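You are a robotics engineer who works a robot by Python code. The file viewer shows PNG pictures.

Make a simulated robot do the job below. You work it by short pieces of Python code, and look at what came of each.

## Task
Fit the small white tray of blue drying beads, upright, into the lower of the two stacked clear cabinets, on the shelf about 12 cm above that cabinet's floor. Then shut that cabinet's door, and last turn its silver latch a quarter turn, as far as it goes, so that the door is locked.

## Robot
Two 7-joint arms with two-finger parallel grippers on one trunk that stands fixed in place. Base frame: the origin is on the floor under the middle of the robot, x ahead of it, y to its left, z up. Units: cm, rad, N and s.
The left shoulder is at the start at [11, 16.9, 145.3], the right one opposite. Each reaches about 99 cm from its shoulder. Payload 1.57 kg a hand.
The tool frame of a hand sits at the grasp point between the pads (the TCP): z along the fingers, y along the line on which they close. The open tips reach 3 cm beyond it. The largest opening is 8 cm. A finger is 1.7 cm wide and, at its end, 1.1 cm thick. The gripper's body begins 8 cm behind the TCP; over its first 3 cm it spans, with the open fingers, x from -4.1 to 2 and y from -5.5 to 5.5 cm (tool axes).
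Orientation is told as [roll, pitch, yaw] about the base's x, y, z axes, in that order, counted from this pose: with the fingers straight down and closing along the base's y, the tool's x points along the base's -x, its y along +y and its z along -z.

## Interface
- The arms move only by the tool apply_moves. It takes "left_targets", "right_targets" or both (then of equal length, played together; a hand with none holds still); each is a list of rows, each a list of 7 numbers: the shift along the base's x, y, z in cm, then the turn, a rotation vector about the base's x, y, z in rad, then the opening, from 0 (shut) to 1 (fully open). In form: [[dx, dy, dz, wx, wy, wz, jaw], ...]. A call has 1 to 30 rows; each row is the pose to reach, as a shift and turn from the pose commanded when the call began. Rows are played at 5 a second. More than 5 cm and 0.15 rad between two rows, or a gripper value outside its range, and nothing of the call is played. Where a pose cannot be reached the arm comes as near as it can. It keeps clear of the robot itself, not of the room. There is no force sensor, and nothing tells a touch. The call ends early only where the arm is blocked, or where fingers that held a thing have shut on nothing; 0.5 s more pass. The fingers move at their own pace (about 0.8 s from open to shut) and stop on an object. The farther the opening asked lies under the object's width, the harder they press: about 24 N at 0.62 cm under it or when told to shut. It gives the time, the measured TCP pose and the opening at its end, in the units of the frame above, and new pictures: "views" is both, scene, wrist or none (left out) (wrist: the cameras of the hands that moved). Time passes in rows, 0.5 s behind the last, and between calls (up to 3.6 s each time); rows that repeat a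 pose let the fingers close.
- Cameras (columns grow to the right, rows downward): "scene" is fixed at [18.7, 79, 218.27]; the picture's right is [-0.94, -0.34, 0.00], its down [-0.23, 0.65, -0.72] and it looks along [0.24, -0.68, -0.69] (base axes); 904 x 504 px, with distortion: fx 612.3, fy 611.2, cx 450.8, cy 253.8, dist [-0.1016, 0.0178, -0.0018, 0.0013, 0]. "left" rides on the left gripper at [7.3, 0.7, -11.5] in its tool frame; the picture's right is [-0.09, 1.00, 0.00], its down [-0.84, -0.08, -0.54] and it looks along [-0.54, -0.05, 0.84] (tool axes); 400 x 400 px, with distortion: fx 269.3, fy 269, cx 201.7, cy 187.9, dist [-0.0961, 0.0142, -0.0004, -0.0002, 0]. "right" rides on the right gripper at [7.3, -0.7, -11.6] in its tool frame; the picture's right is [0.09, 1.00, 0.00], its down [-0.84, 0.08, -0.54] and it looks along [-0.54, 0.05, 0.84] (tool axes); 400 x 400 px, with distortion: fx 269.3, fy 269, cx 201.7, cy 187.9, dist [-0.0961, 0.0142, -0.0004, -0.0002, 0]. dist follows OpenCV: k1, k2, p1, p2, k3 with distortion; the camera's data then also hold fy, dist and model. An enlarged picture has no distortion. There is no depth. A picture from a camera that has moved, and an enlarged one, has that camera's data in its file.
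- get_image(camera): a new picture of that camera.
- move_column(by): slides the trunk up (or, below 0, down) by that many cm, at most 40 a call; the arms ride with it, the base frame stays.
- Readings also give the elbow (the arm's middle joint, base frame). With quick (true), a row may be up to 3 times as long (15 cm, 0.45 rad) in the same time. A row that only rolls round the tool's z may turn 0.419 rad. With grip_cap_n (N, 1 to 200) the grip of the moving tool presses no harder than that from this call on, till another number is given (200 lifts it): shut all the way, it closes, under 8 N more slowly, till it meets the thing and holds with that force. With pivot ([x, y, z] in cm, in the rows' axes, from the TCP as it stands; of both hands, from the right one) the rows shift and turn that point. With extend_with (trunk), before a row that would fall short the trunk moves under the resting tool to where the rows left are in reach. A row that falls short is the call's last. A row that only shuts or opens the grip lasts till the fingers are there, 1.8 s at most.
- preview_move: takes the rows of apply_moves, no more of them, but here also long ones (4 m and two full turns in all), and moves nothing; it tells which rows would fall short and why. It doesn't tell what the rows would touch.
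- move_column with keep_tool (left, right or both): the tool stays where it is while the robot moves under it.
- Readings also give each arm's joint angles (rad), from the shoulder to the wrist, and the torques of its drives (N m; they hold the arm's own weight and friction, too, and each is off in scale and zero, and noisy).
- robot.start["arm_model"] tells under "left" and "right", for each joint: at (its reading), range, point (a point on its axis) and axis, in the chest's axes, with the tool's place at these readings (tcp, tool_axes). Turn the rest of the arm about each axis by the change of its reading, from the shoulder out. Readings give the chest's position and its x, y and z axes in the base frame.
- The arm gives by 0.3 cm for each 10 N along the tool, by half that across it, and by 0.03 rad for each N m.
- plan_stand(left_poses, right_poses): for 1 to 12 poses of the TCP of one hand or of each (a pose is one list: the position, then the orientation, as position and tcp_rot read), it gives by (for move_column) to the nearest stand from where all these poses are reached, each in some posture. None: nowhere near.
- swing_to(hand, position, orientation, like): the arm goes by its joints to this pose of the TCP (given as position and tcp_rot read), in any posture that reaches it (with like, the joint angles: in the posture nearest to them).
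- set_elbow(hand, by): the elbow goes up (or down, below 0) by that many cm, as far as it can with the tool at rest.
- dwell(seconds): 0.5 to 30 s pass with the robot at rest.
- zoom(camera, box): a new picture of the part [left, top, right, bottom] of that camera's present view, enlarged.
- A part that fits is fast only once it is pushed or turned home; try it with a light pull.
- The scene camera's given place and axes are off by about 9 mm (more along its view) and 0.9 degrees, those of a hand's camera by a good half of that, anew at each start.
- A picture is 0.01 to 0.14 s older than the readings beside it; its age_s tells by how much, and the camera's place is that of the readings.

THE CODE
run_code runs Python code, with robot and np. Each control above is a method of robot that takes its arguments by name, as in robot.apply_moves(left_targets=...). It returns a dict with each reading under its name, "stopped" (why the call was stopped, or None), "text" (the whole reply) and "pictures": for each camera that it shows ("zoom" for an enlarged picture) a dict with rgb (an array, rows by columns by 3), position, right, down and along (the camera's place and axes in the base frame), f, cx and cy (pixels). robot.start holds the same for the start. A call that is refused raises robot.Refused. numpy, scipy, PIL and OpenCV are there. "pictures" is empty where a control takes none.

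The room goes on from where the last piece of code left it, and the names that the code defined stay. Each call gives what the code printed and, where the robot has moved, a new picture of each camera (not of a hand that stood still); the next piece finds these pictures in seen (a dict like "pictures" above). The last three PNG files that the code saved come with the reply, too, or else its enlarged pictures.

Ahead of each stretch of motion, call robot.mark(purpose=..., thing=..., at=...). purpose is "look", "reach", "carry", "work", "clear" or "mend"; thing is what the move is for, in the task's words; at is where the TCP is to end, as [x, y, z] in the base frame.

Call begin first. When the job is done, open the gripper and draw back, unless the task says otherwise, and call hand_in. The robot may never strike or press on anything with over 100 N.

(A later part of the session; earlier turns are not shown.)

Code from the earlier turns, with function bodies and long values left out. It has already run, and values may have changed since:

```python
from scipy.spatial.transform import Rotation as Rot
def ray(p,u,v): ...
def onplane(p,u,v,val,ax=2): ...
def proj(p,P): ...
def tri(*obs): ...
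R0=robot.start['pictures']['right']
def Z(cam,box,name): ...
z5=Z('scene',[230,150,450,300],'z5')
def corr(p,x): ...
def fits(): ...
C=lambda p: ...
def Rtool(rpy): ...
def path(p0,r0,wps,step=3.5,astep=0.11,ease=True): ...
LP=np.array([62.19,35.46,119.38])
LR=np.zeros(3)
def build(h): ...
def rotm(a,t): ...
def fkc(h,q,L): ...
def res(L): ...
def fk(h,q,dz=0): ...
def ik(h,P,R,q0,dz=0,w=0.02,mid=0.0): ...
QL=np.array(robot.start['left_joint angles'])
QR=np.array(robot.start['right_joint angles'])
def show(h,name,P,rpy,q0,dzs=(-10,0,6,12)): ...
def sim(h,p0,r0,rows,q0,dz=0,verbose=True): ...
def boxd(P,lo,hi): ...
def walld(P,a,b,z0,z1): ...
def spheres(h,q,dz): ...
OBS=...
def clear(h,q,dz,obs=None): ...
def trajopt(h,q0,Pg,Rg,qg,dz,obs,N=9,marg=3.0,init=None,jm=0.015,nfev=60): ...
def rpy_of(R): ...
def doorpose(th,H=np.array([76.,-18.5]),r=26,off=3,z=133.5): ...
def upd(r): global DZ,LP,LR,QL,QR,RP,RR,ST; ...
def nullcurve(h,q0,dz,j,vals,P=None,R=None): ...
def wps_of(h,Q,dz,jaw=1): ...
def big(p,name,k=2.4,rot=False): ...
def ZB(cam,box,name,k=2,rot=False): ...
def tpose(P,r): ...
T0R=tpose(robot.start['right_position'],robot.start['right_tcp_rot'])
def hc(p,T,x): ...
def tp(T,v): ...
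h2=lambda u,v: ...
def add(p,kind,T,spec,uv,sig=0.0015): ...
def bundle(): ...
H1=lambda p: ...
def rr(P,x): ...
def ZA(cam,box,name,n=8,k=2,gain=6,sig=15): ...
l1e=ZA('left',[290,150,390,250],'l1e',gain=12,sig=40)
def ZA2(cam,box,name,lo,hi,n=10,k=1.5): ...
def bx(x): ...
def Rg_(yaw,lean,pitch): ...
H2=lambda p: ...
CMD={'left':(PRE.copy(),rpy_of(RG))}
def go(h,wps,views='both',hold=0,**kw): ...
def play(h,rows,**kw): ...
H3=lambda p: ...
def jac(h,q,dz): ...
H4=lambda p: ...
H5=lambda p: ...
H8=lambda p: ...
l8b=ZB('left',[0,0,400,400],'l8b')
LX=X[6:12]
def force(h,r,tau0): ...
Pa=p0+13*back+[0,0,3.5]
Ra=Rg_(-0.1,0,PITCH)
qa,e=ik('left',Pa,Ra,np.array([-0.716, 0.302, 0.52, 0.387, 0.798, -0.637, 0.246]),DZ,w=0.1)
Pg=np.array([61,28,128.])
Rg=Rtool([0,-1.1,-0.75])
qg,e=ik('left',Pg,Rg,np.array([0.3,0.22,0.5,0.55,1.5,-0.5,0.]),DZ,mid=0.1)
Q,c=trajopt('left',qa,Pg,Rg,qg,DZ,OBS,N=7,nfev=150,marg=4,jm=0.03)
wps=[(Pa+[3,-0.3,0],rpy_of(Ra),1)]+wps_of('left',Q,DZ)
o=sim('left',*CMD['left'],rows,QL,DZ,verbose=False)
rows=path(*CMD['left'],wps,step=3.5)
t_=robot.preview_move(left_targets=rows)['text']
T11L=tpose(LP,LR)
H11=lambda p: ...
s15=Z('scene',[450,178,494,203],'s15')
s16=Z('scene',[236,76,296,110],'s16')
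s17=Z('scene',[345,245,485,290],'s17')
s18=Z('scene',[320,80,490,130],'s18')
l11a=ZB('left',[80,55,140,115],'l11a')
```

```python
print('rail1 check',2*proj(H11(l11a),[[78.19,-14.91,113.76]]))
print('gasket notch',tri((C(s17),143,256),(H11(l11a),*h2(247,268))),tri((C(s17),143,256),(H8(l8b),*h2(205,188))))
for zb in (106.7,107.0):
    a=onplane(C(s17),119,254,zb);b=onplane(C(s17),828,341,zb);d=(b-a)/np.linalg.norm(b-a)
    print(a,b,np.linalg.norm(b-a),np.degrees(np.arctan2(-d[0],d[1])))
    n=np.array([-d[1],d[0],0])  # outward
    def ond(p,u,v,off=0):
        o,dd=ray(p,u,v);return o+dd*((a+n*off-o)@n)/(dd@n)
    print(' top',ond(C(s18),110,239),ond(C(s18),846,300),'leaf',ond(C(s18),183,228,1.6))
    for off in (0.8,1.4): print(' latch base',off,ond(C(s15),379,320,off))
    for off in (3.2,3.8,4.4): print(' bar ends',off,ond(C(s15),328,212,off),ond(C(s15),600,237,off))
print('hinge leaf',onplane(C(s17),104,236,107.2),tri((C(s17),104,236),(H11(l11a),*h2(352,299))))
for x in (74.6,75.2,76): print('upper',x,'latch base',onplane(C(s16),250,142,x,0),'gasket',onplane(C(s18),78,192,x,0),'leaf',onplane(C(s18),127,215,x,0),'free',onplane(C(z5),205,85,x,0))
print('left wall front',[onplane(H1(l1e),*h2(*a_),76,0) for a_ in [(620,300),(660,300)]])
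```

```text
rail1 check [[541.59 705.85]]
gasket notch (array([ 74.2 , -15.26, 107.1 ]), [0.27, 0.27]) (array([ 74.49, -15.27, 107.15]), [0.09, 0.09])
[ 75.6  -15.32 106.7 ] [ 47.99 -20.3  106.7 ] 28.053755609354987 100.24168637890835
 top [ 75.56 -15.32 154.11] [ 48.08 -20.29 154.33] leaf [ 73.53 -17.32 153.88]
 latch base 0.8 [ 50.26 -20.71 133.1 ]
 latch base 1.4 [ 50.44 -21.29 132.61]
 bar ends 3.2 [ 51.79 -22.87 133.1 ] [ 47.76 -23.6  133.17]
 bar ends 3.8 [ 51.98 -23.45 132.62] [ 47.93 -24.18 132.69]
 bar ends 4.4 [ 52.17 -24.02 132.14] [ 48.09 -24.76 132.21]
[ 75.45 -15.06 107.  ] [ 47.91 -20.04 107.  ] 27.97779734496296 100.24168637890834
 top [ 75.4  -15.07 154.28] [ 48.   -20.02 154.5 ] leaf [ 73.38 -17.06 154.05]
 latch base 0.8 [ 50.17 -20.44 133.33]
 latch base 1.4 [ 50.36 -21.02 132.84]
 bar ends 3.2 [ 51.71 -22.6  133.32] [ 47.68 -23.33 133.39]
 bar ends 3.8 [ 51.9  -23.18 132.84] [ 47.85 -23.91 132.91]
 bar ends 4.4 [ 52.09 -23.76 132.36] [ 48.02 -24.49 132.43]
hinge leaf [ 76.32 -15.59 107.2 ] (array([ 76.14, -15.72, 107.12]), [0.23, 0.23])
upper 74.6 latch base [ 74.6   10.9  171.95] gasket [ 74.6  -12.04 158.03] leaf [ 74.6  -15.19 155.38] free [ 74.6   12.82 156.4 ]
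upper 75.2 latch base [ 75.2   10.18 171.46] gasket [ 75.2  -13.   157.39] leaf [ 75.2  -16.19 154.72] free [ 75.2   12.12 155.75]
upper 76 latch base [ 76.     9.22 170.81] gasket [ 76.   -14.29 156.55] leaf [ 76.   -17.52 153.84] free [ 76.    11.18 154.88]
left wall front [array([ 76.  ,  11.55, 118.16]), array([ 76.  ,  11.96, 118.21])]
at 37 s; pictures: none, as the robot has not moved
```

```python
HG=np.array([75.55,-15.85]);ZL=133.0
def dvec(th): return np.array([-np.sin(th),np.cos(th),0]),np.array([-np.cos(th),-np.sin(th),0])
def Rh(psi,roll,pitch=np.pi/2): return Rg_(psi,0,pitch)@Rot.from_euler('z',roll).as_matrix()
def gpose(th,psi,roll,r=27.6,off=2.6,back=1.4):
    d,n=dvec(th);B=np.r_[HG,ZL]+r*d+off*n;R=Rh(psi,roll);return B-back*R[:,2],R
print(Rh(0,np.pi/2)[:,0],Rh(0,-np.pi/2)[:,0])
seeds={100:[0.46,0.22,0.29,0.34,2.33,-0.67,0.5],85:[0.46,0.22,0.29,0.34,2.33,-0.67,0.5],70:[0.53,0.13,0.25,0.5,2.17,-0.5,0.7],55:[0.43,0.07,0.24,0.6,1.74,-0.37,1.0],40:[0.1,0.04,0.21,0.64,0.98,-0.32,1.4],25:[-0.3,0.08,0.13,0.59,0.2,-0.35,1.7],10:[-0.6,0.15,0.13,0.5,-0.4,-0.35,2],0:[-0.73,0.19,0.13,0.43,-0.68,-0.34,2.2]}
for th in seeds:
    out=[]
    for do in (-30,-20,-10,0,10,20):
        P,R=gpose(np.radians(th),np.radians(th+do),np.pi/2)
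        q,e=ik('right',P,R,np.array(seeds[th]),DZ,w=0.05,mid=0.3);out.append(f"{do}: e{e:.1f} q4 {q[3]:.2f} q6 {q[5]:.2f}")
    print(th,' | '.join(out))
```

```text
[-0.  1. -0.] [-0. -1. -0.]
100 -30: e0.0 q4 0.40 q6 -0.62 | -20: e0.2 q4 0.32 q6 -0.68 | -10: e4.1 q4 0.32 q6 -0.68 | 0: e8.0 q4 0.32 q6 -0.68 | 10: e11.7 q4 0.33 q6 -0.68 | 20: e15.4 q4 0.34 q6 -0.68
85 -30: e0.0 q4 0.58 q6 -0.47 | -20: e0.0 q4 0.52 q6 -0.52 | -10: e0.0 q4 0.46 q6 -0.58 | 0: e0.0 q4 0.39 q6 -0.64 | 10: e1.4 q4 0.32 q6 -0.68 | 20: e5.3 q4 0.33 q6 -0.68
70 -30: e4.7 q4 0.65 q6 -0.44 | -20: e1.2 q4 0.65 q6 -0.49 | -10: e0.0 q4 0.61 q6 -0.44 | 0: e0.0 q4 0.54 q6 -0.49 | 10: e0.0 q4 0.48 q6 -0.54 | 20: e0.0 q4 0.41 q6 -0.61
55 -30: e8.6 q4 0.65 q6 -0.22 | -20: e6.5 q4 0.65 q6 -0.30 | -10: e3.5 q4 0.65 q6 -0.37 | 0: e0.2 q4 0.65 q6 -0.41 | 10: e0.0 q4 0.59 q6 -0.41 | 20: e0.0 q4 0.52 q6 -0.46
40 -30: e2.7 q4 0.65 q6 -0.32 | -20: e4.4 q4 0.65 q6 -0.31 | -10: e4.3 q4 0.65 q6 -0.31 | 0: e2.5 q4 0.65 q6 -0.32 | 10: e0.0 q4 0.64 q6 -0.34 | 20: e0.0 q4 0.59 q6 -0.34
25 -30: e0.0 q4 0.53 q6 -0.32 | -20: e0.0 q4 0.58 q6 -0.29 | -10: e0.0 q4 0.61 q6 -0.33 | 0: e0.0 q4 0.63 q6 -0.38 | 10: e0.0 q4 0.62 q6 -0.36 | 20: e0.0 q4 0.59 q6 -0.31
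10 -30: e0.0 q4 0.35 q6 -0.44 | -20: e0.0 q4 0.42 q6 -0.36 | -10: e0.0 q4 0.47 q6 -0.29 | 0: e0.0 q4 0.51 q6 -0.27 | 10: e0.0 q4 0.53 q6 -0.30 | 20: e0.0 q4 0.54 q6 -0.33
0 -30: e0.0 q4 0.18 q6 -0.47 | -20: e0.0 q4 0.28 q6 -0.42 | -10: e0.0 q4 0.36 q6 -0.36 | 0: e0.0 q4 0.41 q6 -0.29 | 10: e0.0 q4 0.44 q6 -0.25 | 20: e0.0 q4 0.47 q6 -0.27
at 37 s; pictures: none, as the robot has not moved
```

```python
from scipy.interpolate import PchipInterpolator
ROLL=-np.pi/2
offf=PchipInterpolator([0,10,25,40,55,70,85,100.2],[0,4,12,17,11,0,-12,-25])
q=np.array([0.46,0.22,0.29,0.34,2.33,-0.67,-2.5]);SW=[]
for th in [100.2,90,80,70,60,50,40,30,20,10,0]:
    P,R=gpose(np.radians(th),np.radians(th+offf(th)),ROLL);q,e=ik('right',P,R,q,DZ,w=0.1,mid=0.2);SW.append(q);print(th,P,q,round(e,2),fk('right',q,DZ)[0][9])
OBS['door']=lambda P:walld(P,[75.5,-16],[47.7,-23.5],106,155)
OBS['bench2']=lambda P:boxd(P,[35,-200,0],[130,-92,125])
OBS['body']=lambda P:boxd(P,[-15,-12,60],[14,12,160])+3
Pg,Rg=gpose(np.radians(100.2),np.radians(75.2),ROLL,back=7.5);print(Pg)
qg,e=ik('right',Pg,Rg,SW[0],DZ,w=0.1,mid=0.2);print(qg,e)
Q,c=trajopt('right',QR,Pg,Rg,qg,DZ,OBS,N=14,nfev=200,marg=3,jm=0.02);print(c)
for q in Q:
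    a,R=fk('right',q,DZ);print(q,a[-1],R[:,2],min(clear('right',q,DZ).values()),a[9])
```

```text
100.2 [ 48.49 -24.65 133.  ] [ 0.7   0.22  0.23  0.37  2.29 -0.66 -2.5 ] 0.0 [ 27.53 -42.95 121.46]
90 [ 47.56 -19.79 133.  ] [ 0.71  0.18  0.21  0.44  2.27 -0.6  -2.41] 0.0 [ 26.5  -40.34 119.91]
80 [ 47.49 -14.95 133.  ] [ 0.67  0.14  0.2   0.5   2.2  -0.55 -2.33] 0.0 [ 26.26 -37.56 118.93]
70 [ 48.25 -10.17 133.  ] [ 0.59  0.12  0.19  0.54  2.09 -0.5  -2.25] 0.0 [ 26.75 -34.69 118.37]
60 [ 49.82  -5.6  133.  ] [ 0.46  0.1   0.2   0.57  1.94 -0.45 -2.18] 0.0 [ 27.99 -31.91 118.23]
50 [ 52.12  -1.36 133.  ] [ 0.31  0.09  0.22  0.59  1.75 -0.39 -2.08] 0.0 [ 29.28 -29.22 118.43]
40 [ 55.05   2.45 133.  ] [ 0.13  0.09  0.26  0.6   1.48 -0.33 -1.9 ] 0.0 [ 30.62 -26.46 118.93]
30 [ 58.49   5.78 133.  ] [-0.11  0.08  0.26  0.62  0.88 -0.32 -1.53] 0.0 [ 31.56 -21.3  118.74]
20 [ 62.45   8.51 133.  ] [-0.42  0.09  0.23  0.6   0.23 -0.35 -1.24] 0.0 [ 32.62 -14.03 118.54]
10 [ 66.84  10.54 133.  ] [-0.71  0.14  0.2   0.53 -0.31 -0.37 -1.04] 0.0 [ 33.68  -6.06 119.26]
0 [ 71.55  11.75 133.  ] [-0.88  0.21  0.19  0.41 -0.71 -0.36 -0.82] 0.0 [ 35.22   0.97 121.39]
[ 46.93 -30.55 133.  ]
[ 0.59  0.23  0.4   0.32  2.51 -0.68 -2.62] 1.9181922565220633
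728.2478475736389
[ 0.37  0.65  0.38  0.04 -0.28 -0.67 -1.21] [ 43.41 -64.05 129.52] [-0.  0. -1.] 6.7 [ 36.6  -45.95 152.19]
[ 0.35  0.62  0.42  0.07 -0.07 -0.66 -1.34] [ 46.18 -64.38 128.66] [ 0.17  0.01 -0.99] 6.5 [ 35.51 -46.54 150.39]
[ 0.35  0.59  0.46  0.09  0.17 -0.66 -1.47] [ 48.63 -64.27 128.03] [ 0.32  0.04 -0.95] 6.3 [ 34.21 -47.18 148.14]
[ 0.35  0.56  0.49  0.11  0.44 -0.66 -1.58] [ 50.79 -63.78 127.56] [ 0.46  0.08 -0.89] 6.0 [ 32.73 -47.8  145.54]
[ 0.37  0.51  0.51  0.13  0.72 -0.66 -1.67] [ 52.53 -62.76 127.33] [ 0.58  0.13 -0.81] 5.8 [ 31.06 -48.38 142.72]
[ 0.41  0.47  0.53  0.15  1.02 -0.66 -1.75] [ 53.71 -61.09 127.39] [ 0.67  0.19 -0.72] 5.6 [ 29.21 -48.9  139.87]
[ 0.45  0.43  0.53  0.17  1.29 -0.66 -1.83] [ 54.23 -58.74 127.73] [ 0.73  0.27 -0.63] 5.4 [ 27.28 -49.31 137.21]
[ 0.5   0.39  0.53  0.19  1.54 -0.66 -1.91] [ 54.16 -55.82 128.27] [ 0.76  0.37 -0.53] 5.2 [ 25.49 -49.53 134.82]
[ 0.55  0.35  0.52  0.21  1.75 -0.66 -2.  ] [ 53.69 -52.52 128.92] [ 0.77  0.47 -0.44] 5.1 [ 24.   -49.53 132.67]
[ 0.58  0.32  0.5   0.23  1.94 -0.66 -2.09] [ 52.92 -48.97 129.62] [ 0.75  0.57 -0.35] 4.9 [ 22.87 -49.28 130.7 ]
[ 0.61  0.3   0.49  0.24  2.1  -0.66 -2.2 ] [ 51.96 -45.25 130.35] [ 0.7   0.66 -0.26] 4.7 [ 22.13 -48.81 128.89]
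[ 0.62  0.27  0.47  0.26  2.24 -0.66 -2.3 ] [ 50.84 -41.41 131.1 ] [ 0.64  0.75 -0.17] 4.5 [ 21.78 -48.14 127.24]
[ 0.62  0.25  0.46  0.28  2.36 -0.66 -2.41] [ 49.58 -37.49 131.87] [ 0.56  0.82 -0.1 ] 4.3 [ 21.81 -47.3  125.8 ]
[ 0.61  0.23  0.45  0.3   2.47 -0.66 -2.52] [ 48.21 -33.53 132.63] [ 0.46  0.89 -0.03] 4.1 [ 22.2  -46.32 124.6 ]
[ 0.58  0.22  0.44  0.32  2.56 -0.66 -2.63] [ 46.71 -29.55 133.4 ] [0.34 0.94 0.01] 2.1 [ 22.96 -45.22 123.66]
at 37 s; pictures: none, as the robot has not moved
```

```python
CMD['right']=(RP.copy(),np.zeros(3))
Pg=np.array([47.5,-31.0,133.]);Rg=Rh(np.radians(65),ROLL)
qg,e=ik('right',Pg,Rg,SW[0],DZ,w=0.1,mid=0.2);print(qg,e)
Q,c=trajopt('right',QR,Pg,Rg,qg,DZ,OBS,N=12,nfev=200,marg=3,jm=0.03);print(c,fk('right',Q[-1],DZ)[0][-1],Q[-1])
wps=wps_of('right',Q,DZ,0.5);wps[-1]=(Pg,rpy_of(Rg),0.5)
rows=path(*CMD['right'],wps,step=3.5,astep=0.125)
for i,x in enumerate(rows): x[6]=float(max(0.5,1-0.06*(i+1)))
t_=robot.preview_move(right_targets=rows)['text'];print(len(rows),t_)
if t_.startswith('every'):
    robot.mark(purpose='reach',thing="lower cabinet's door, by its silver latch",at=[48.5,-24.6,133])
    r=play('right',rows,views='both');T12R=tpose(RP,RR)
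    r12=ZB('right',[100,40,300,240],'r12')
    s19=Z('scene',[440,155,530,205],'s19')
```

```text
[ 0.87  0.23  0.21  0.36  2.25 -0.66 -2.51] 0.0029532867698905123
322.34822218555865 [ 47.52 -31.05 133.  ] [ 0.8   0.22  0.28  0.36  2.33 -0.65 -2.54]
29 every row is in reach
stopped: None | t 43.6 [47.45, -30.93, 132.77] [-1.571, -0.003, 2.702] grip 4.11 cmd (array([ 47.5, -31. , 133. ]), array([-1.57,  0.  ,  2.71])) 
 q [0.829, 0.216, 0.264, 0.365, 2.309, -0.651, -2.541] tau [2.27, 10.04, 1.35, 2.49, 1.61, 0.49, -0.23] elbow [22.64, -45.2, 121.59]
at 44 s; pictures: scene, right, r12.png, s19.png
```

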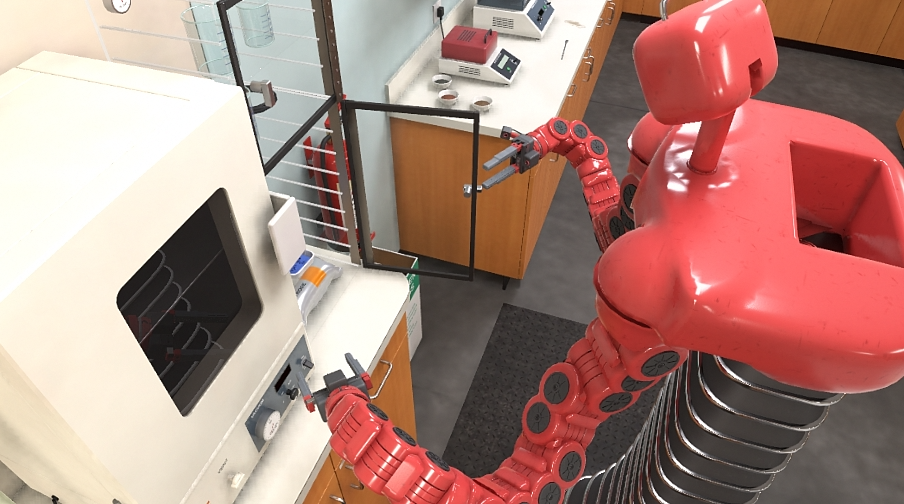

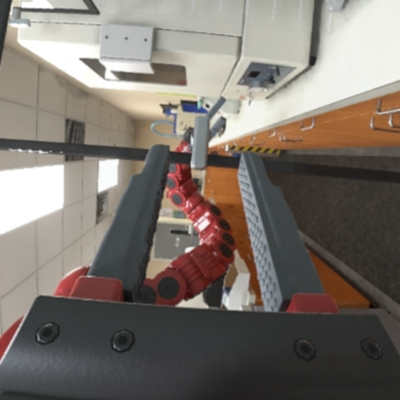

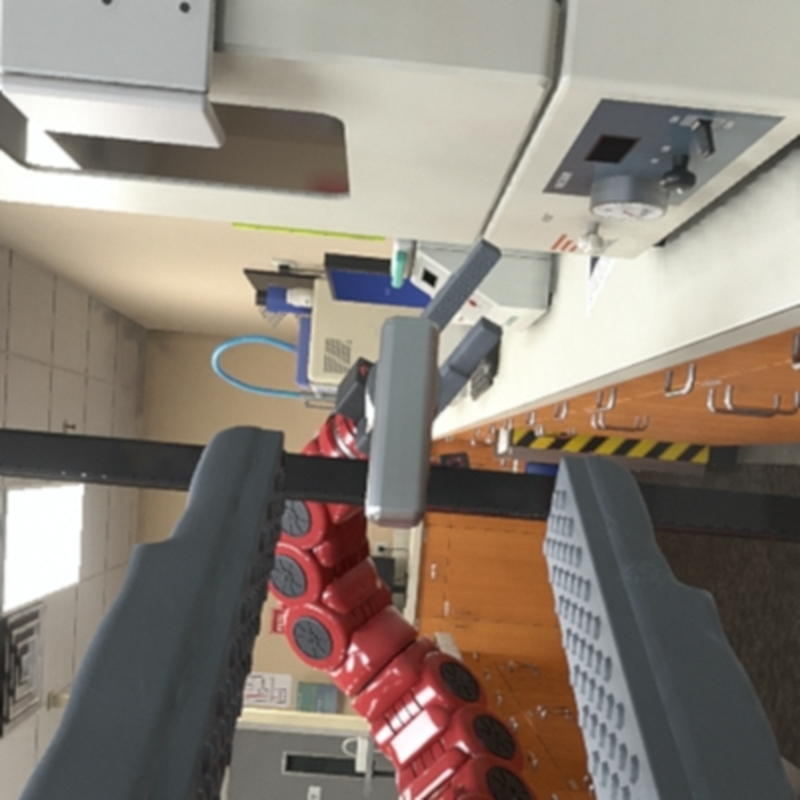

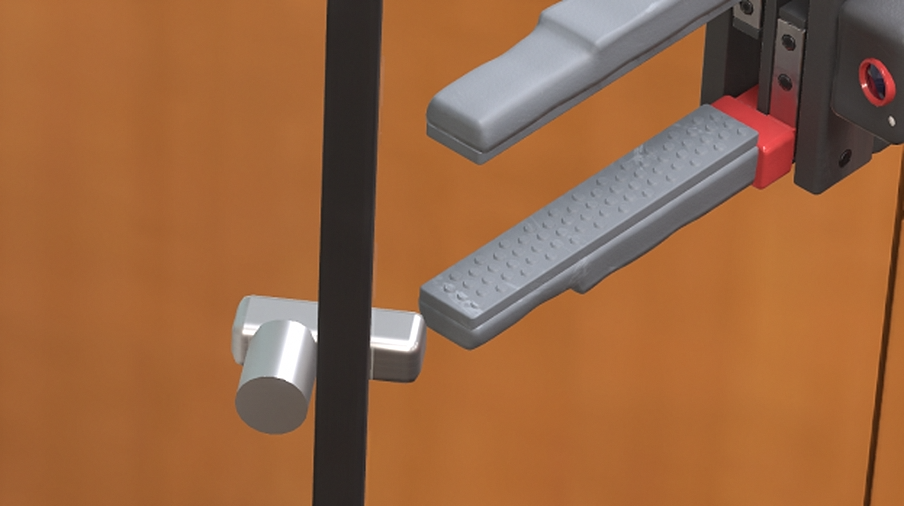

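```python
w=4.11/2;print(T12R[1][:,1])
add(s19,'s',None,tp(T12R,[0,-w,3]),(452.5,148.5),0.001);add(s19,'s',None,tp(T12R,[0,w,3]),(446.5,302.5),0.001)
add(r12,'r',T12R,tp(T12R,[0.82,-w,3]),h2(284,433),0.003);add(r12,'r',T12R,tp(T12R,[0.82,w,3]),h2(562,459),0.003);add(r12,'r',T12R,tp(T12R,[-0.82,w,3]),h2(543,549),0.004)
add(R0,'r',T0R,tp(T0R,[0.82,-4,3]),(137,143),0.004);add(R0,'r',T0R,tp(T0R,[0.82,4,3]),(274,155),0.004)
add(r12,'r',T12R,tp(T11L,[0,4.3,3]),h2(492,248),0.005);add(r12,'r',T12R,tp(T11L,[0,-4.3,3]),h2(492,326),0.005)
add(s19,'s',None,'bar',(328,339),0.0008);add(r12,'r',T12R,'bar',h2(403,423),0.004)
X2,PT=bundle();RX=X2[12:18];BAR=PT['bar']
d,n=dvec(np.radians(100.2));v=BAR-np.r_[HG,0];print('bar r,off,z',v@d,v@n,v[2])
C2=lambda p:corr(p,X2[:6])
ax=onplane(C2(s19),271,406,BAR[2]);v=ax-np.r_[HG,0];print('axis base',ax,v@d,v@n)
HR=lambda p,T:hc(p,T,RX)
for u,vv in [(340,457),(340,503)]:
    o,dd=ray(HR(r12,T12R),*h2(u,vv));P=o+dd*((np.r_[HG,0]-0.2*n-o)@n)/(dd@n);print('frame r',(P-np.r_[HG,0])@d)
```

```text
[-0.  0. -1.]
scene [-0.07 -0.58 -1.21] [ 0.62  0.27 -0.05] left [ 0.67  0.2  -0.98] [-0.1  -0.03  0.08] right [ 0.03 -0.12  0.42] [0.25 0.09 0.03]
cab [ 78.18 -14.87 108.24   5.51  23.2   26.33  -0.  ] -0.28459973039964925 [0.09 0.09 0.1  0.03 0.21 0.11 0.  ]
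[ 0.8 -1.4 -0.4  1.3  0.2 -0.3  1.6 -1.  -0.5  0.7  1.9 -0.1  0.4 -0.2  0.  -0.2  0.1 -0.   0.3  0.1  0.2  0.   0.2 -0.4 -0.1  0.2 -0.1  0.5 -0.1
 -0.3 -0.4  0.2  0.5 -0.5  0.1 -0.4 -0.2 -0.2  1.   0.7 -0.1  0.4 -0.1 -0.5 -0.  -0.2 -0.1 -0.6 -0.2 -0.5 -0.2 -0.6 -0.1 -0.2 -0.1 -0.2 -0.1  0.3
 -0.2 -0.4 -0.1 -0.1 -0.1 -0.2  0.   0.  -0.   0.   0.2  0.5 -0.3  0.4 -0.4  0.8 -0.2  0.8  0.   0.6  0.1  0.2 -0.3  0.7  0.   0.2 -0.3  1.2  0.6
  0.1 -0.1  0.1  0.1  0.  -0.2  0.  -0.1  0.  -0.5  0.8 -0.4  0.9  0.1 -0.1 -0.4  1.  -0.5 -0.2  1.1 -0.  -0.4 -0.7 -0.   0.4 -0.5  0.2 -0.3  0.2
 -0.4  0.1 -0.2 -0.5 -0.2 -0.1  0.   0.1]
{'b1': array([ 67.38, -14.23, 108.47]), 'b2': array([ 68.6 , -13.44, 108.47]), 'b3': array([ 69.68, -10.53, 108.41]), 'b4': array([ 70.52,  -9.46, 108.43]), 'b5': array([ 69.64,  -6.8 , 108.42]), 'bar': array([ 49.94, -23.3 , 132.97]), 'dh': array([62.05, 14.89, 98.83]), 'pc': array([ 79.32, -11.71, 109.08]), 'vent': array([ 69.16,  47.44, 116.32])}
bar r,off,z 26.522506248151203 2.7959261688190247 132.97014076629313
axis base [ 50.35 -20.66 132.97] 25.651578691907226 0.27202886489075845
frame r 26.76445509178632
frame r 27.814327053481243
at 44 s; pictures: none, as the robot has not moved
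```

```python
TH0=100.2;RGR=27.4;OFF=2.8;BACK=1.5;ZL=133.15
P,R=gpose(np.radians(TH0),np.radians(TH0+offf(TH0)),ROLL,RGR,OFF,BACK);print(P)
rows=path(*CMD['right'],[(P,rpy_of(R),0.45)],step=1.4)
rows+=[rows[-1][:6]+[0.45]]
t_=robot.preview_move(right_targets=rows)['text'];print(len(rows),t_);assert t_.startswith('every')
rows+=[rows[-1][:6]+[0.0]]
r=play('right',rows,views='both',grip_cap_n=8);T13R=tpose(RP,RR)
r13=ZB('right',[120,60,290,230],'r13')
s20=Z('scene',[440,165,530,215],'s20')
def rows_to(h,poses,jaw):
    p0,r0=CMD[h];R0_=Rtool(r0)
    return [list(map(float,np.r_[P-p0,Rot.from_matrix(R@R0_.T).as_rotvec(),jaw])) for P,R in poses]
t=np.arange(1,29)/28;t=0.4*t+0.6*(3*t*t-2*t**3);ths=TH0+(8-TH0)*t
rows=rows_to('right',[gpose(np.radians(a),np.radians(a+offf(a)),ROLL,RGR,OFF,BACK) for a in ths],0)
print(robot.preview_move(right_targets=rows)['text'])
```

```text
[ 48.7  -24.91 133.15]
7 every row is in reach
stopped: None | t 47.5 [48.47, -24.68, 133.14] [-1.573, -0.001, 2.883] grip 1.17 cmd (array([ 48.7 , -24.91, 133.15]), array([-1.57, -0.  ,  2.88])) 
 q [0.709, 0.216, 0.227, 0.37, 2.285, -0.661, -2.517] tau [1.69, 8.57, 1.99, 1.74, 1.14, -0.07, -0.06] elbow [27.09, -43.09, 121.04]
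every row is in reach
at 48 s; pictures: scene, right, r13.png, s20.png
```

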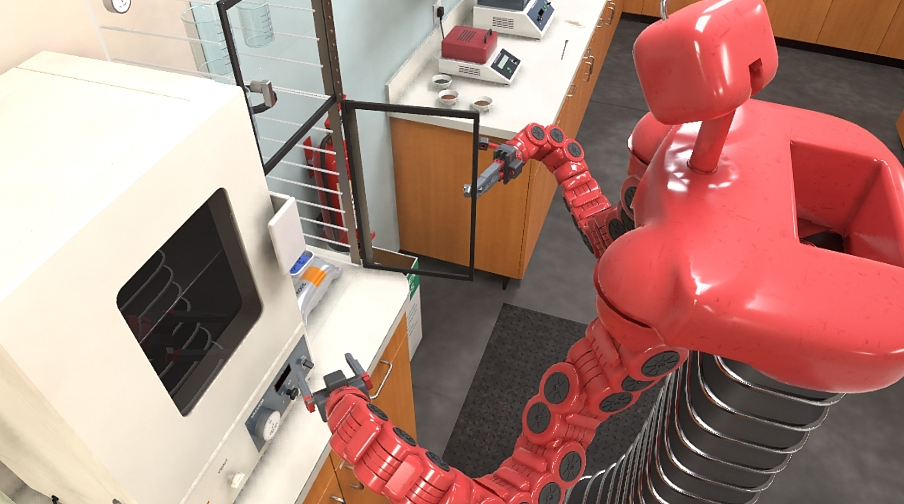

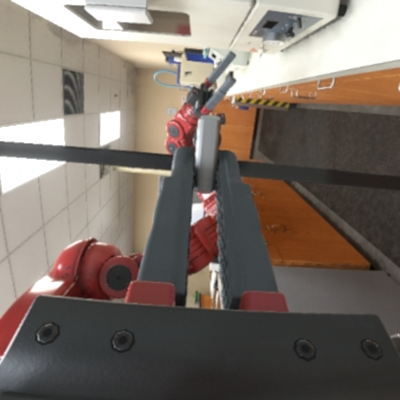

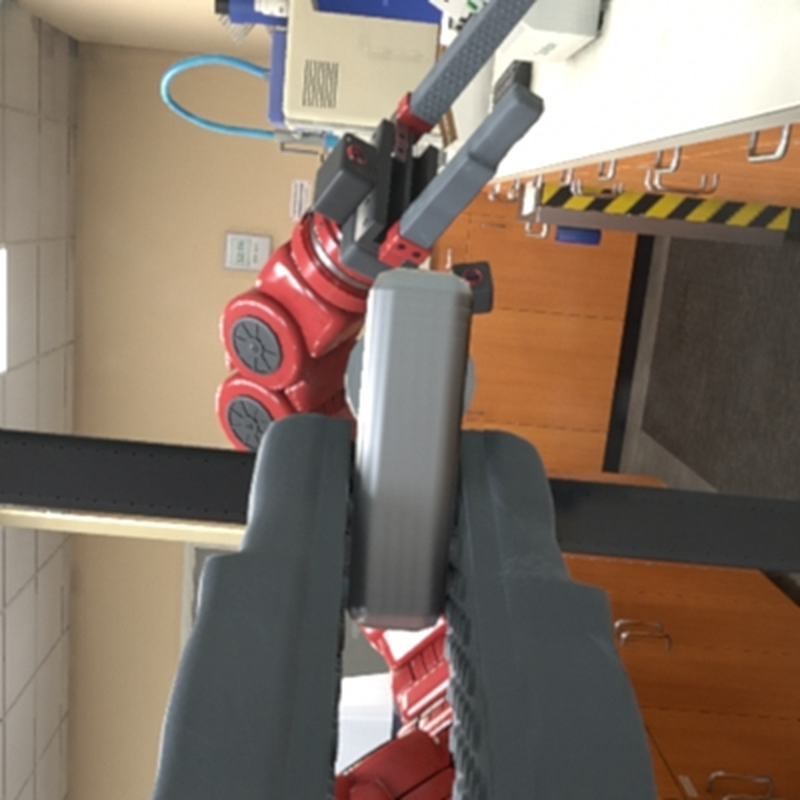

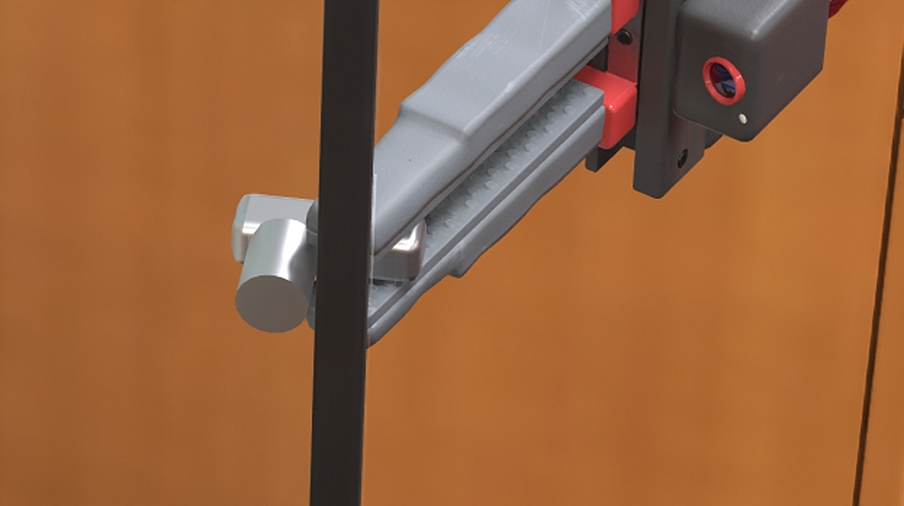

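```python
robot.mark(purpose='work',thing="lower cabinet's door",at=[71.3,11.5,133.1])
r=play('right',rows,views='both');T14R=tpose(RP,RR);TAU14=np.array(r['right_joint torques'])
r14=ZB('right',[120,60,290,230],'r14')
s21=Z('scene',[260,160,440,300],'s21')
l14=ZB('left',[110,90,290,270],'l14')
```

```text
stopped: None | t 53.8 [67.24, 10.71, 133.0] [-1.568, 0.001, 1.768] grip 1.17 cmd (array([ 67.49,  10.6 , 133.15]), array([-1.57, -0.  ,  1.76])) 
 q [-0.796, 0.133, 0.295, 0.513, -0.325, -0.384, -0.873] tau [1.67, 16.38, 4.65, 9.38, -1.86, 2.58, -0.21] elbow [34.14, -6.91, 119.91]
at 54 s; pictures: scene, right, r14.png, s21.png, l14.png
```

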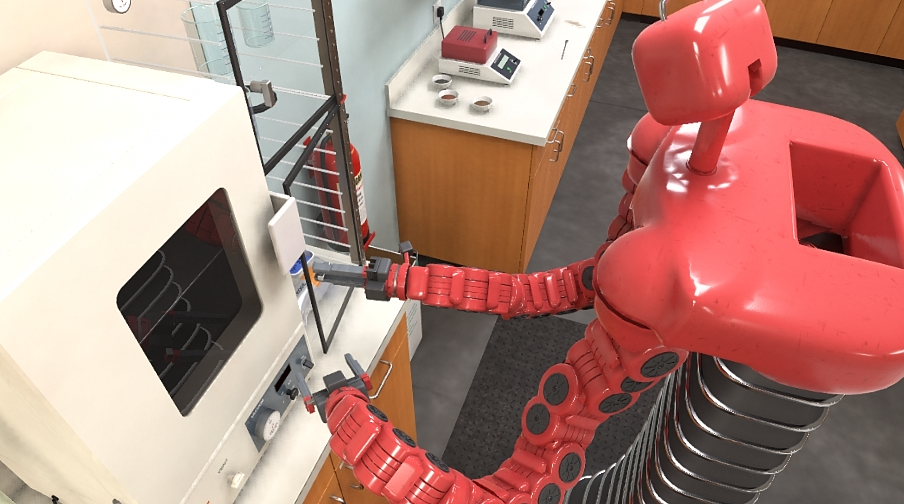

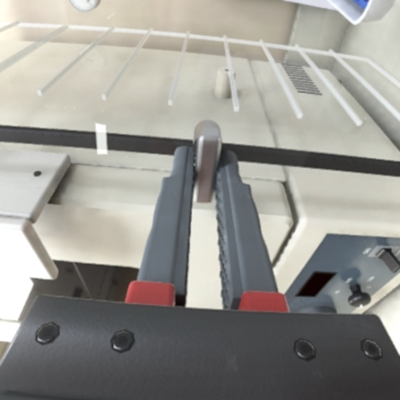

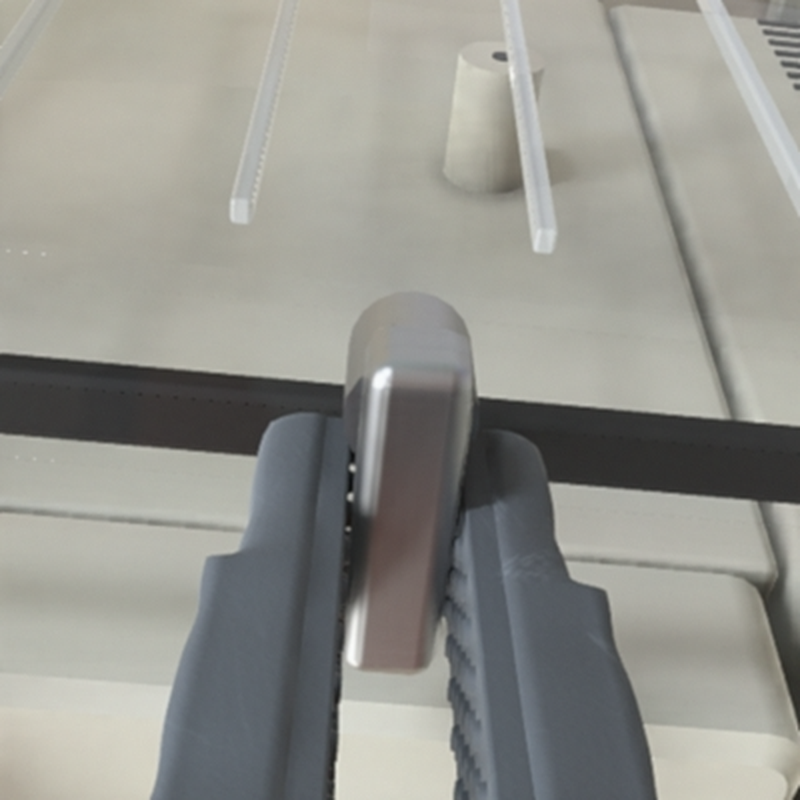

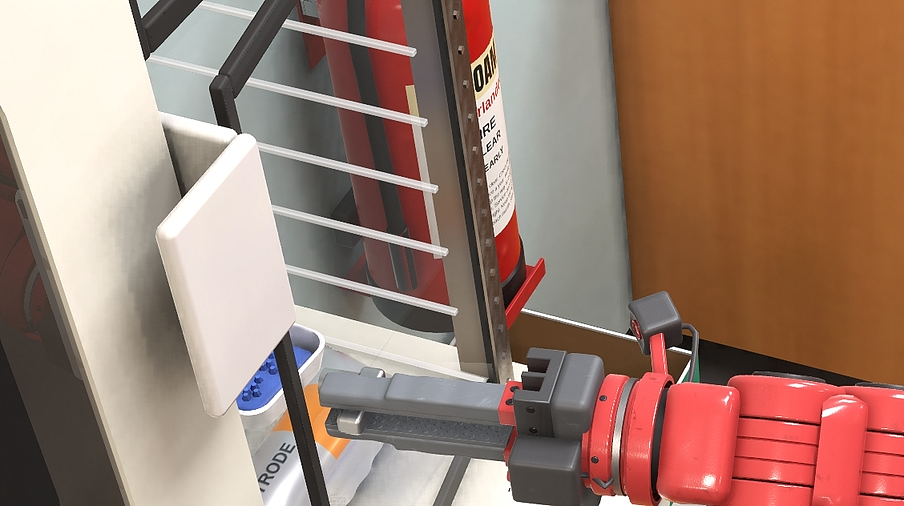

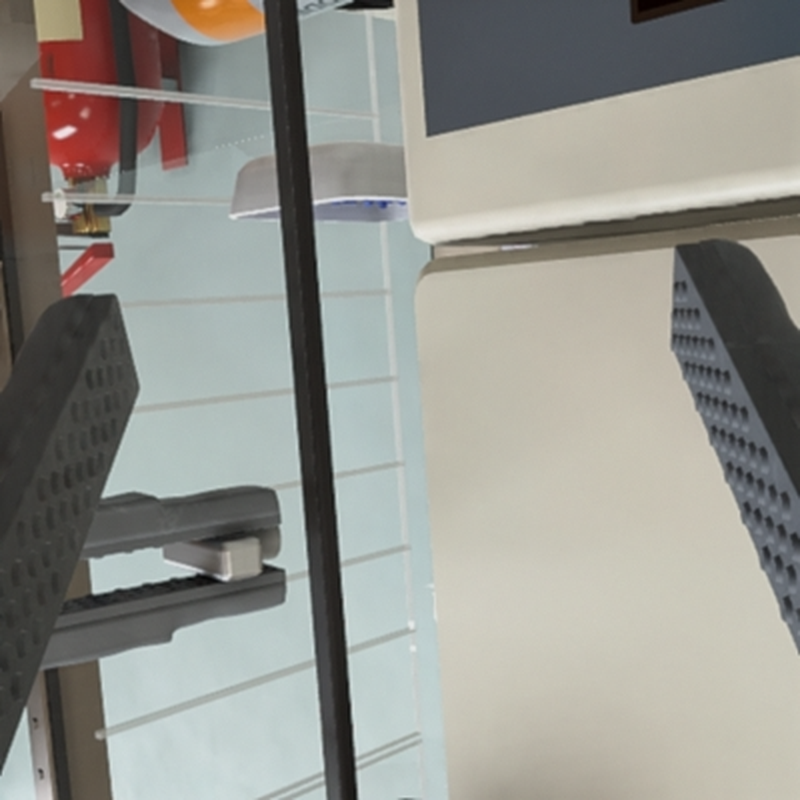

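```python
ZL=133.03
GP=lambda a:gpose(np.radians(a),np.radians(max(a,0)+offf(max(a,0))),ROLL,RGR,OFF,BACK)
rows=rows_to('right',[GP(a) for a in (6.8,5.3,3.8,2.4,1.3,0.5,0)],0)
r=play('right',rows,views='both');T15R=tpose(RP,RR);TAU15=np.array(r['right_joint torques']);print(force('right',r,TAU14))
r15=ZA('right',[120,60,290,230],'r15',gain=8,sig=40,n=6)
s22=Z('scene',[240,85,360,205],'s22')
l15=ZB('left',[110,90,290,270],'l15')
```

```text
stopped: None | t 55.6 [71.16, 11.75, 132.99] [-1.573, 0.003, 1.571] grip 1.17 cmd (array([ 71.25,  11.55, 133.03]), array([-1.57,  0.  ,  1.57])) 
 q [-0.976, 0.192, 0.298, 0.414, -0.597, -0.382, -0.723] tau [1.78, 5.7, 2.99, 0.04, -0.83, -1.39, -0.15] elbow [35.51, -0.7, 121.78]
[-1.65 -2.03 -5.86]
at 56 s; pictures: scene, right, r15.png, s22.png, l15.png
```

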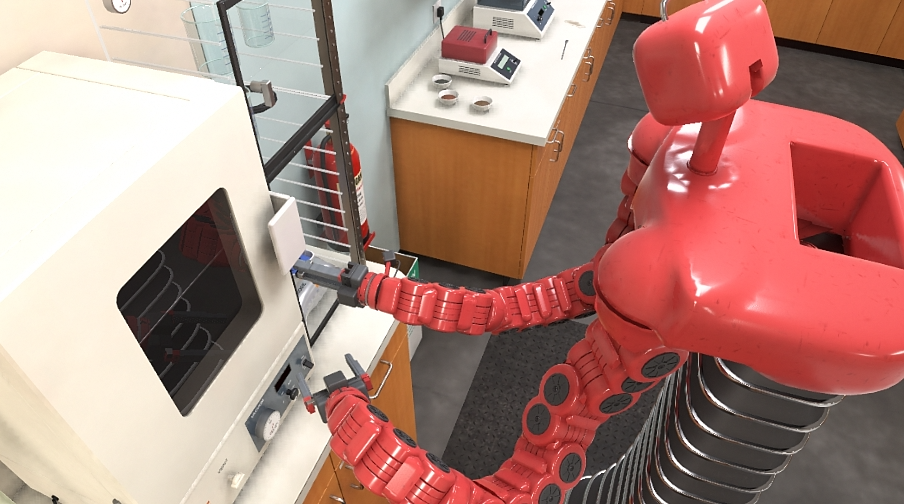

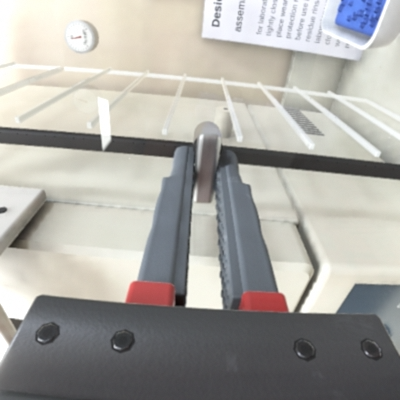

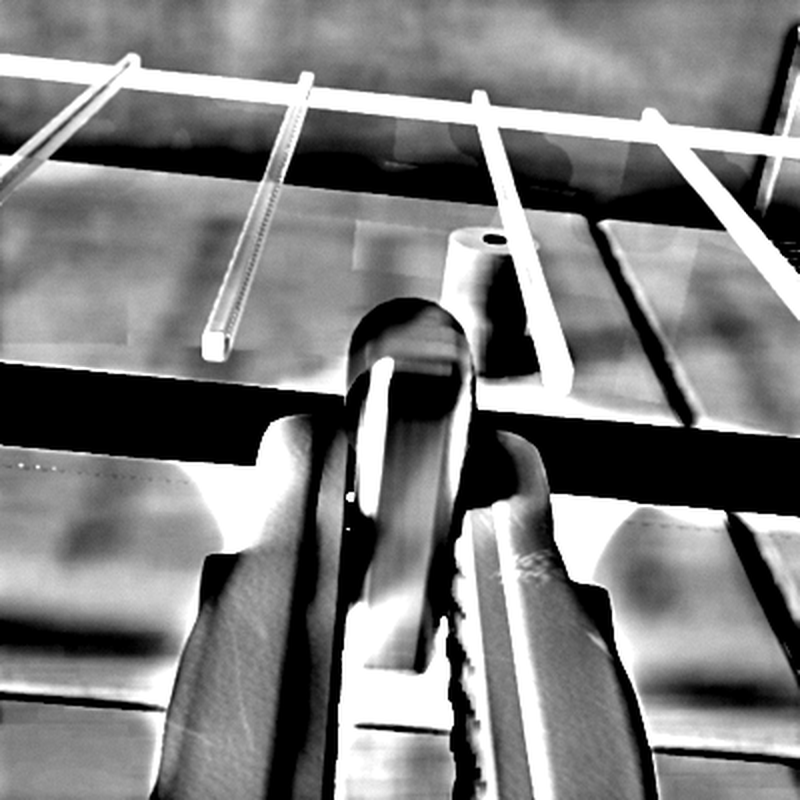

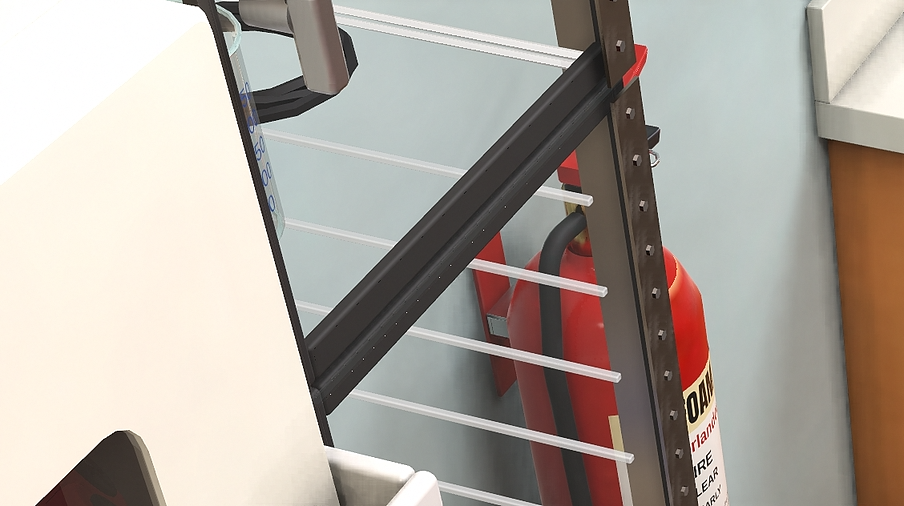

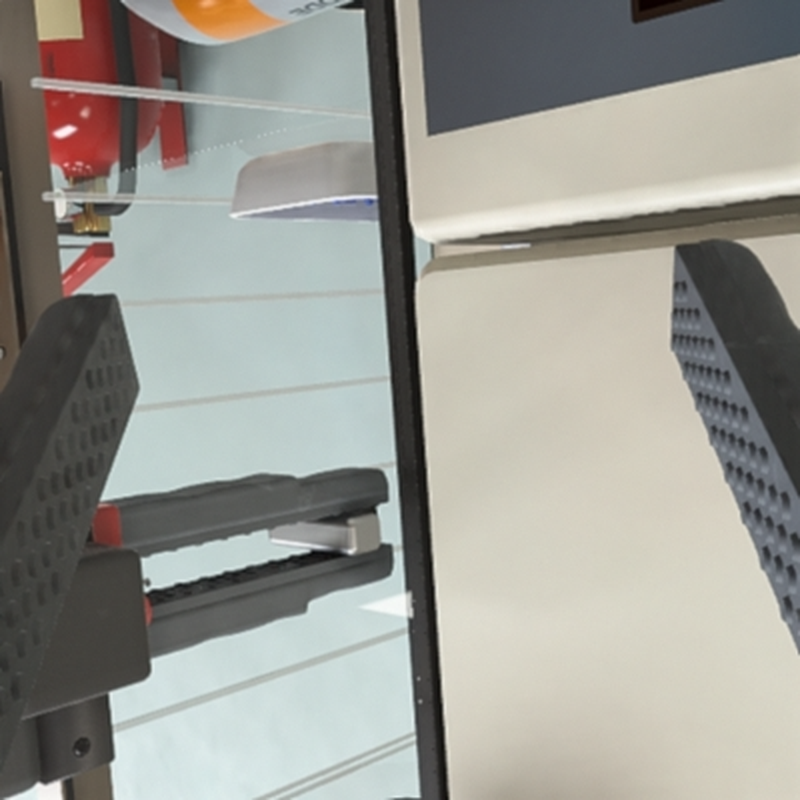

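```python
s23=Z('scene',[252,155,292,195],'s23')
r=play('right',[[0.2,0,0.02,0,0,0,0],[0.4,0,0.04,0,0,0,0]],views='both');T16R=tpose(RP,RR);TAU16=np.array(r['right_joint torques']);print(force('right',r,TAU15))
s24=Z('scene',[252,155,292,195],'s24')
r16=ZB('right',[70,60,240,230],'r16')
```

```text
stopped: None | t 56.2 [71.22, 11.66, 132.96] [-1.573, 0.005, 1.569] grip 1.17 cmd (array([ 71.65,  11.55, 133.07]), array([-1.57,  0.  ,  1.57])) 
 q [-0.977, 0.195, 0.298, 0.41, -0.602, -0.38, -0.719] tau [2.32, 7.72, 3.19, -1.2, -0.62, -0.92, -0.18] elbow [35.31, -0.85, 121.81]
[4.42 1.33 0.55]
at 56 s; pictures: scene, s23.png, s24.png, r16.png
```

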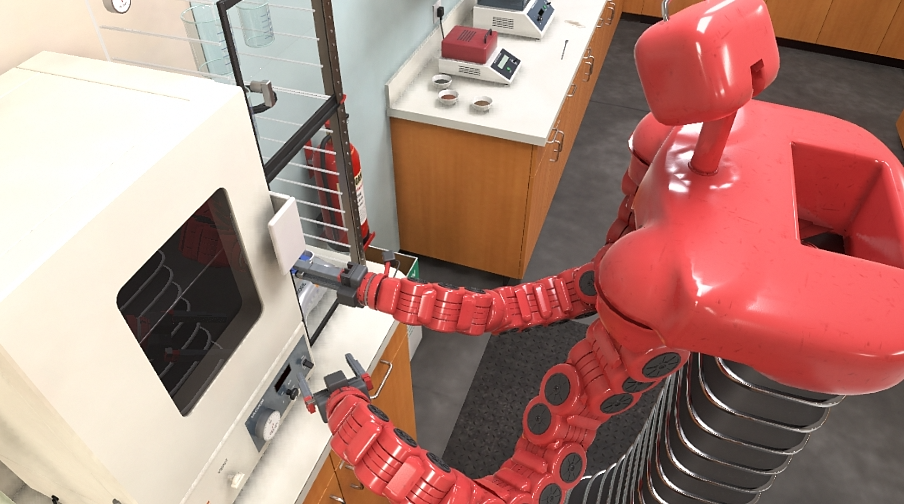

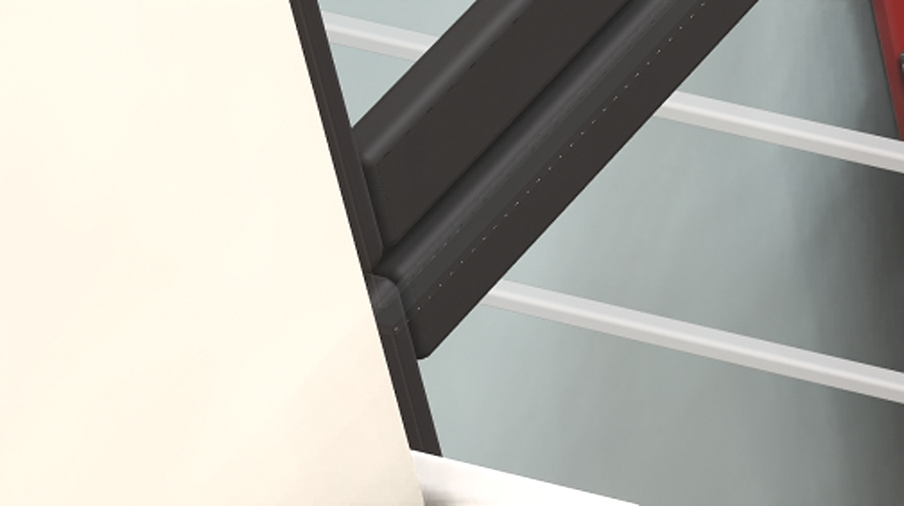

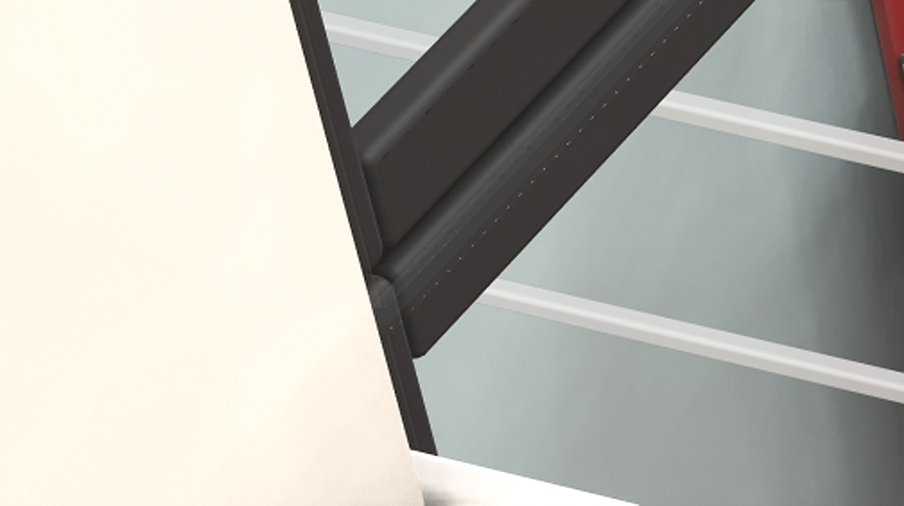

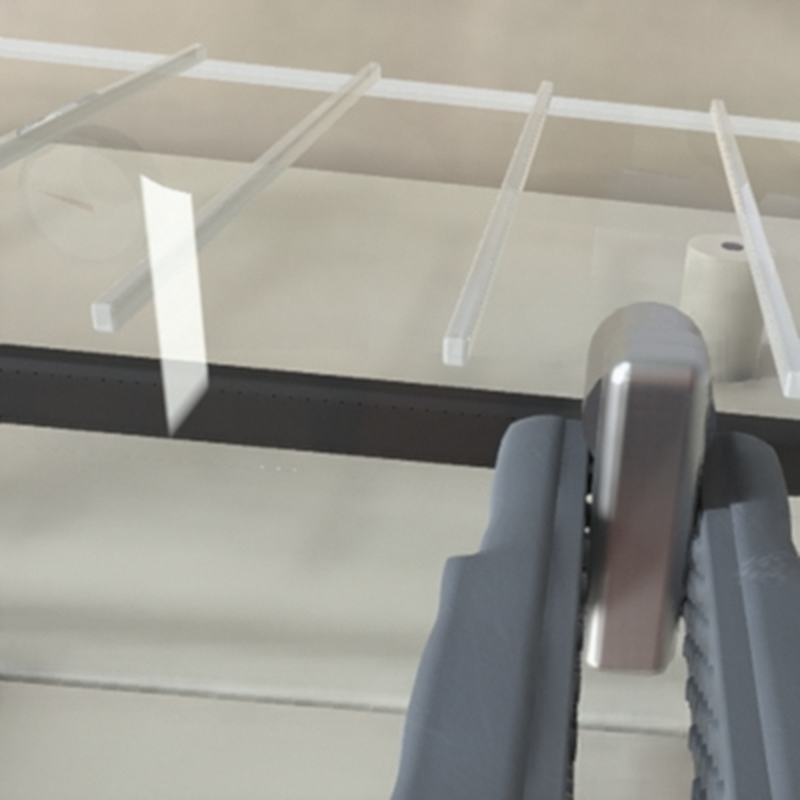

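```python
cam=HR(r16,T16R)
for xf in (71.9,72.15,72.4): print(xf,onplane(cam,*h2(655,362),xf,0),onplane(cam,*h2(630,671),xf,0))
print('cyl base edge',onplane(cam,*h2(652,301),75.3,0))
AX=np.array([71.65,9.85,133.0])
p0,r0=CMD['right'];PT0=np.array([71.55,p0[1],133.03]);RT0=Rtool(r0)
def turnpose(a):
    M=Rot.from_euler('x',-np.radians(a)).as_matrix();A=np.array([PT0[0],9.75,133.03]);return A+M@(PT0-A),M@RT0
print(robot.preview_move(right_targets=rows_to('right',[turnpose(a) for a in range(6,101,6)],0))['text'])
```

```text
71.9 [ 71.9    9.07 133.  ] [ 71.9   13.   132.87]
72.15 [ 72.15   9.17 132.99] [ 72.15  13.17 132.85]
72.4 [ 72.4    9.26 132.98] [ 72.4   13.35 132.84]
cyl base edge [ 75.3    9.56 132.94]
every row is in reach
at 56 s; pictures: scene
```

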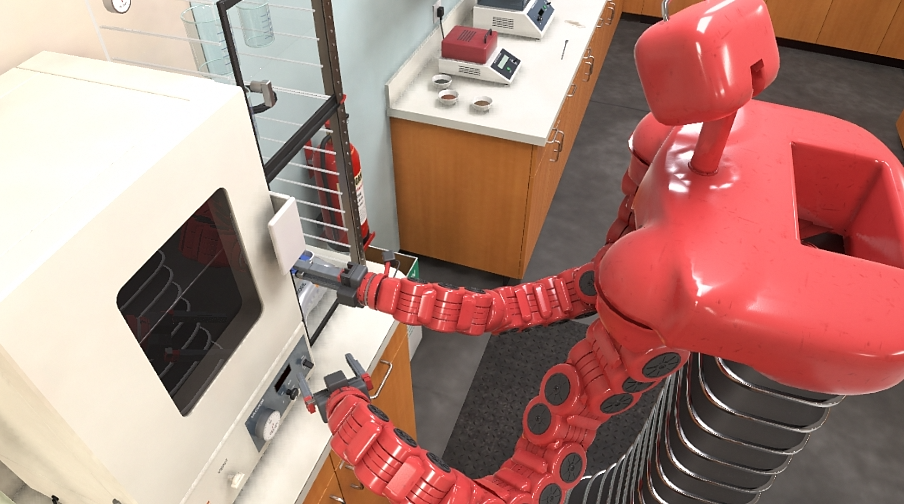

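```python
PT0=np.array([71.55,11.6,133.03])
def turnpose(a):
    M=Rot.from_euler('x',-np.radians(a)).as_matrix();A=np.array([PT0[0],10.0,133.03]);return A+M@(PT0-A),M@RT0
def ang(): 
    x=-Rtool(RR)[:,0];return np.degrees(np.arctan2(-x[2],x[1]))
robot.mark(purpose='work',thing='silver latch',at=[71.5,10.0,131.4])
r=play('right',rows_to('right',[turnpose(a) for a in (3,8,14)],0),views='wrist',grip_cap_n=20);print('angle',ang())
if r['stopped'] is None and r['right_grip_width']<1.25 and ang()>11:
    r=play('right',rows_to('right',[turnpose(a) for a in (20,28,36,44,52,60,68,75,81,86,89)],0),views='both');print('angle',ang())
T17R=tpose(RP,RR)
r17=ZB('right',[120,60,290,230],'r17')
l17=ZB('left',[110,90,290,270],'l17')
s25=Z('scene',[260,220,400,300],'s25')
```

```text
stopped: None | t 57.3 [71.37, 11.78, 132.55] [-1.572, 0.243, 1.566] grip 1.16 cmd (array([ 71.55,  11.55, 132.64]), array([-1.57,  0.24,  1.57])) 
 q [-1.028, 0.188, 0.353, 0.405, -0.548, -0.386, -0.902] tau [1.68, 7.23, 2.86, -0.11, -0.34, 0.5, -0.25] elbow [35.49, -1.58, 122.12]
angle 13.923028338902439
stopped: None | t 60.3 [71.39, 10.39, 131.52] [-1.789, 1.551, 1.351] grip 1.16 cmd (array([ 71.55,  10.03, 131.43]), array([-1.57,  1.55,  1.57])) 
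 q [-1.148, 0.15, 0.517, 0.391, -0.353, -0.394, -2.032] tau [1.27, 8.21, 4.65, 2.02, -0.67, 1.34, -0.29] elbow [36.22, -4.5, 123.14]
angle 88.89303498078444
at 60 s; pictures: scene, right, r17.png, l17.png, s25.png
```

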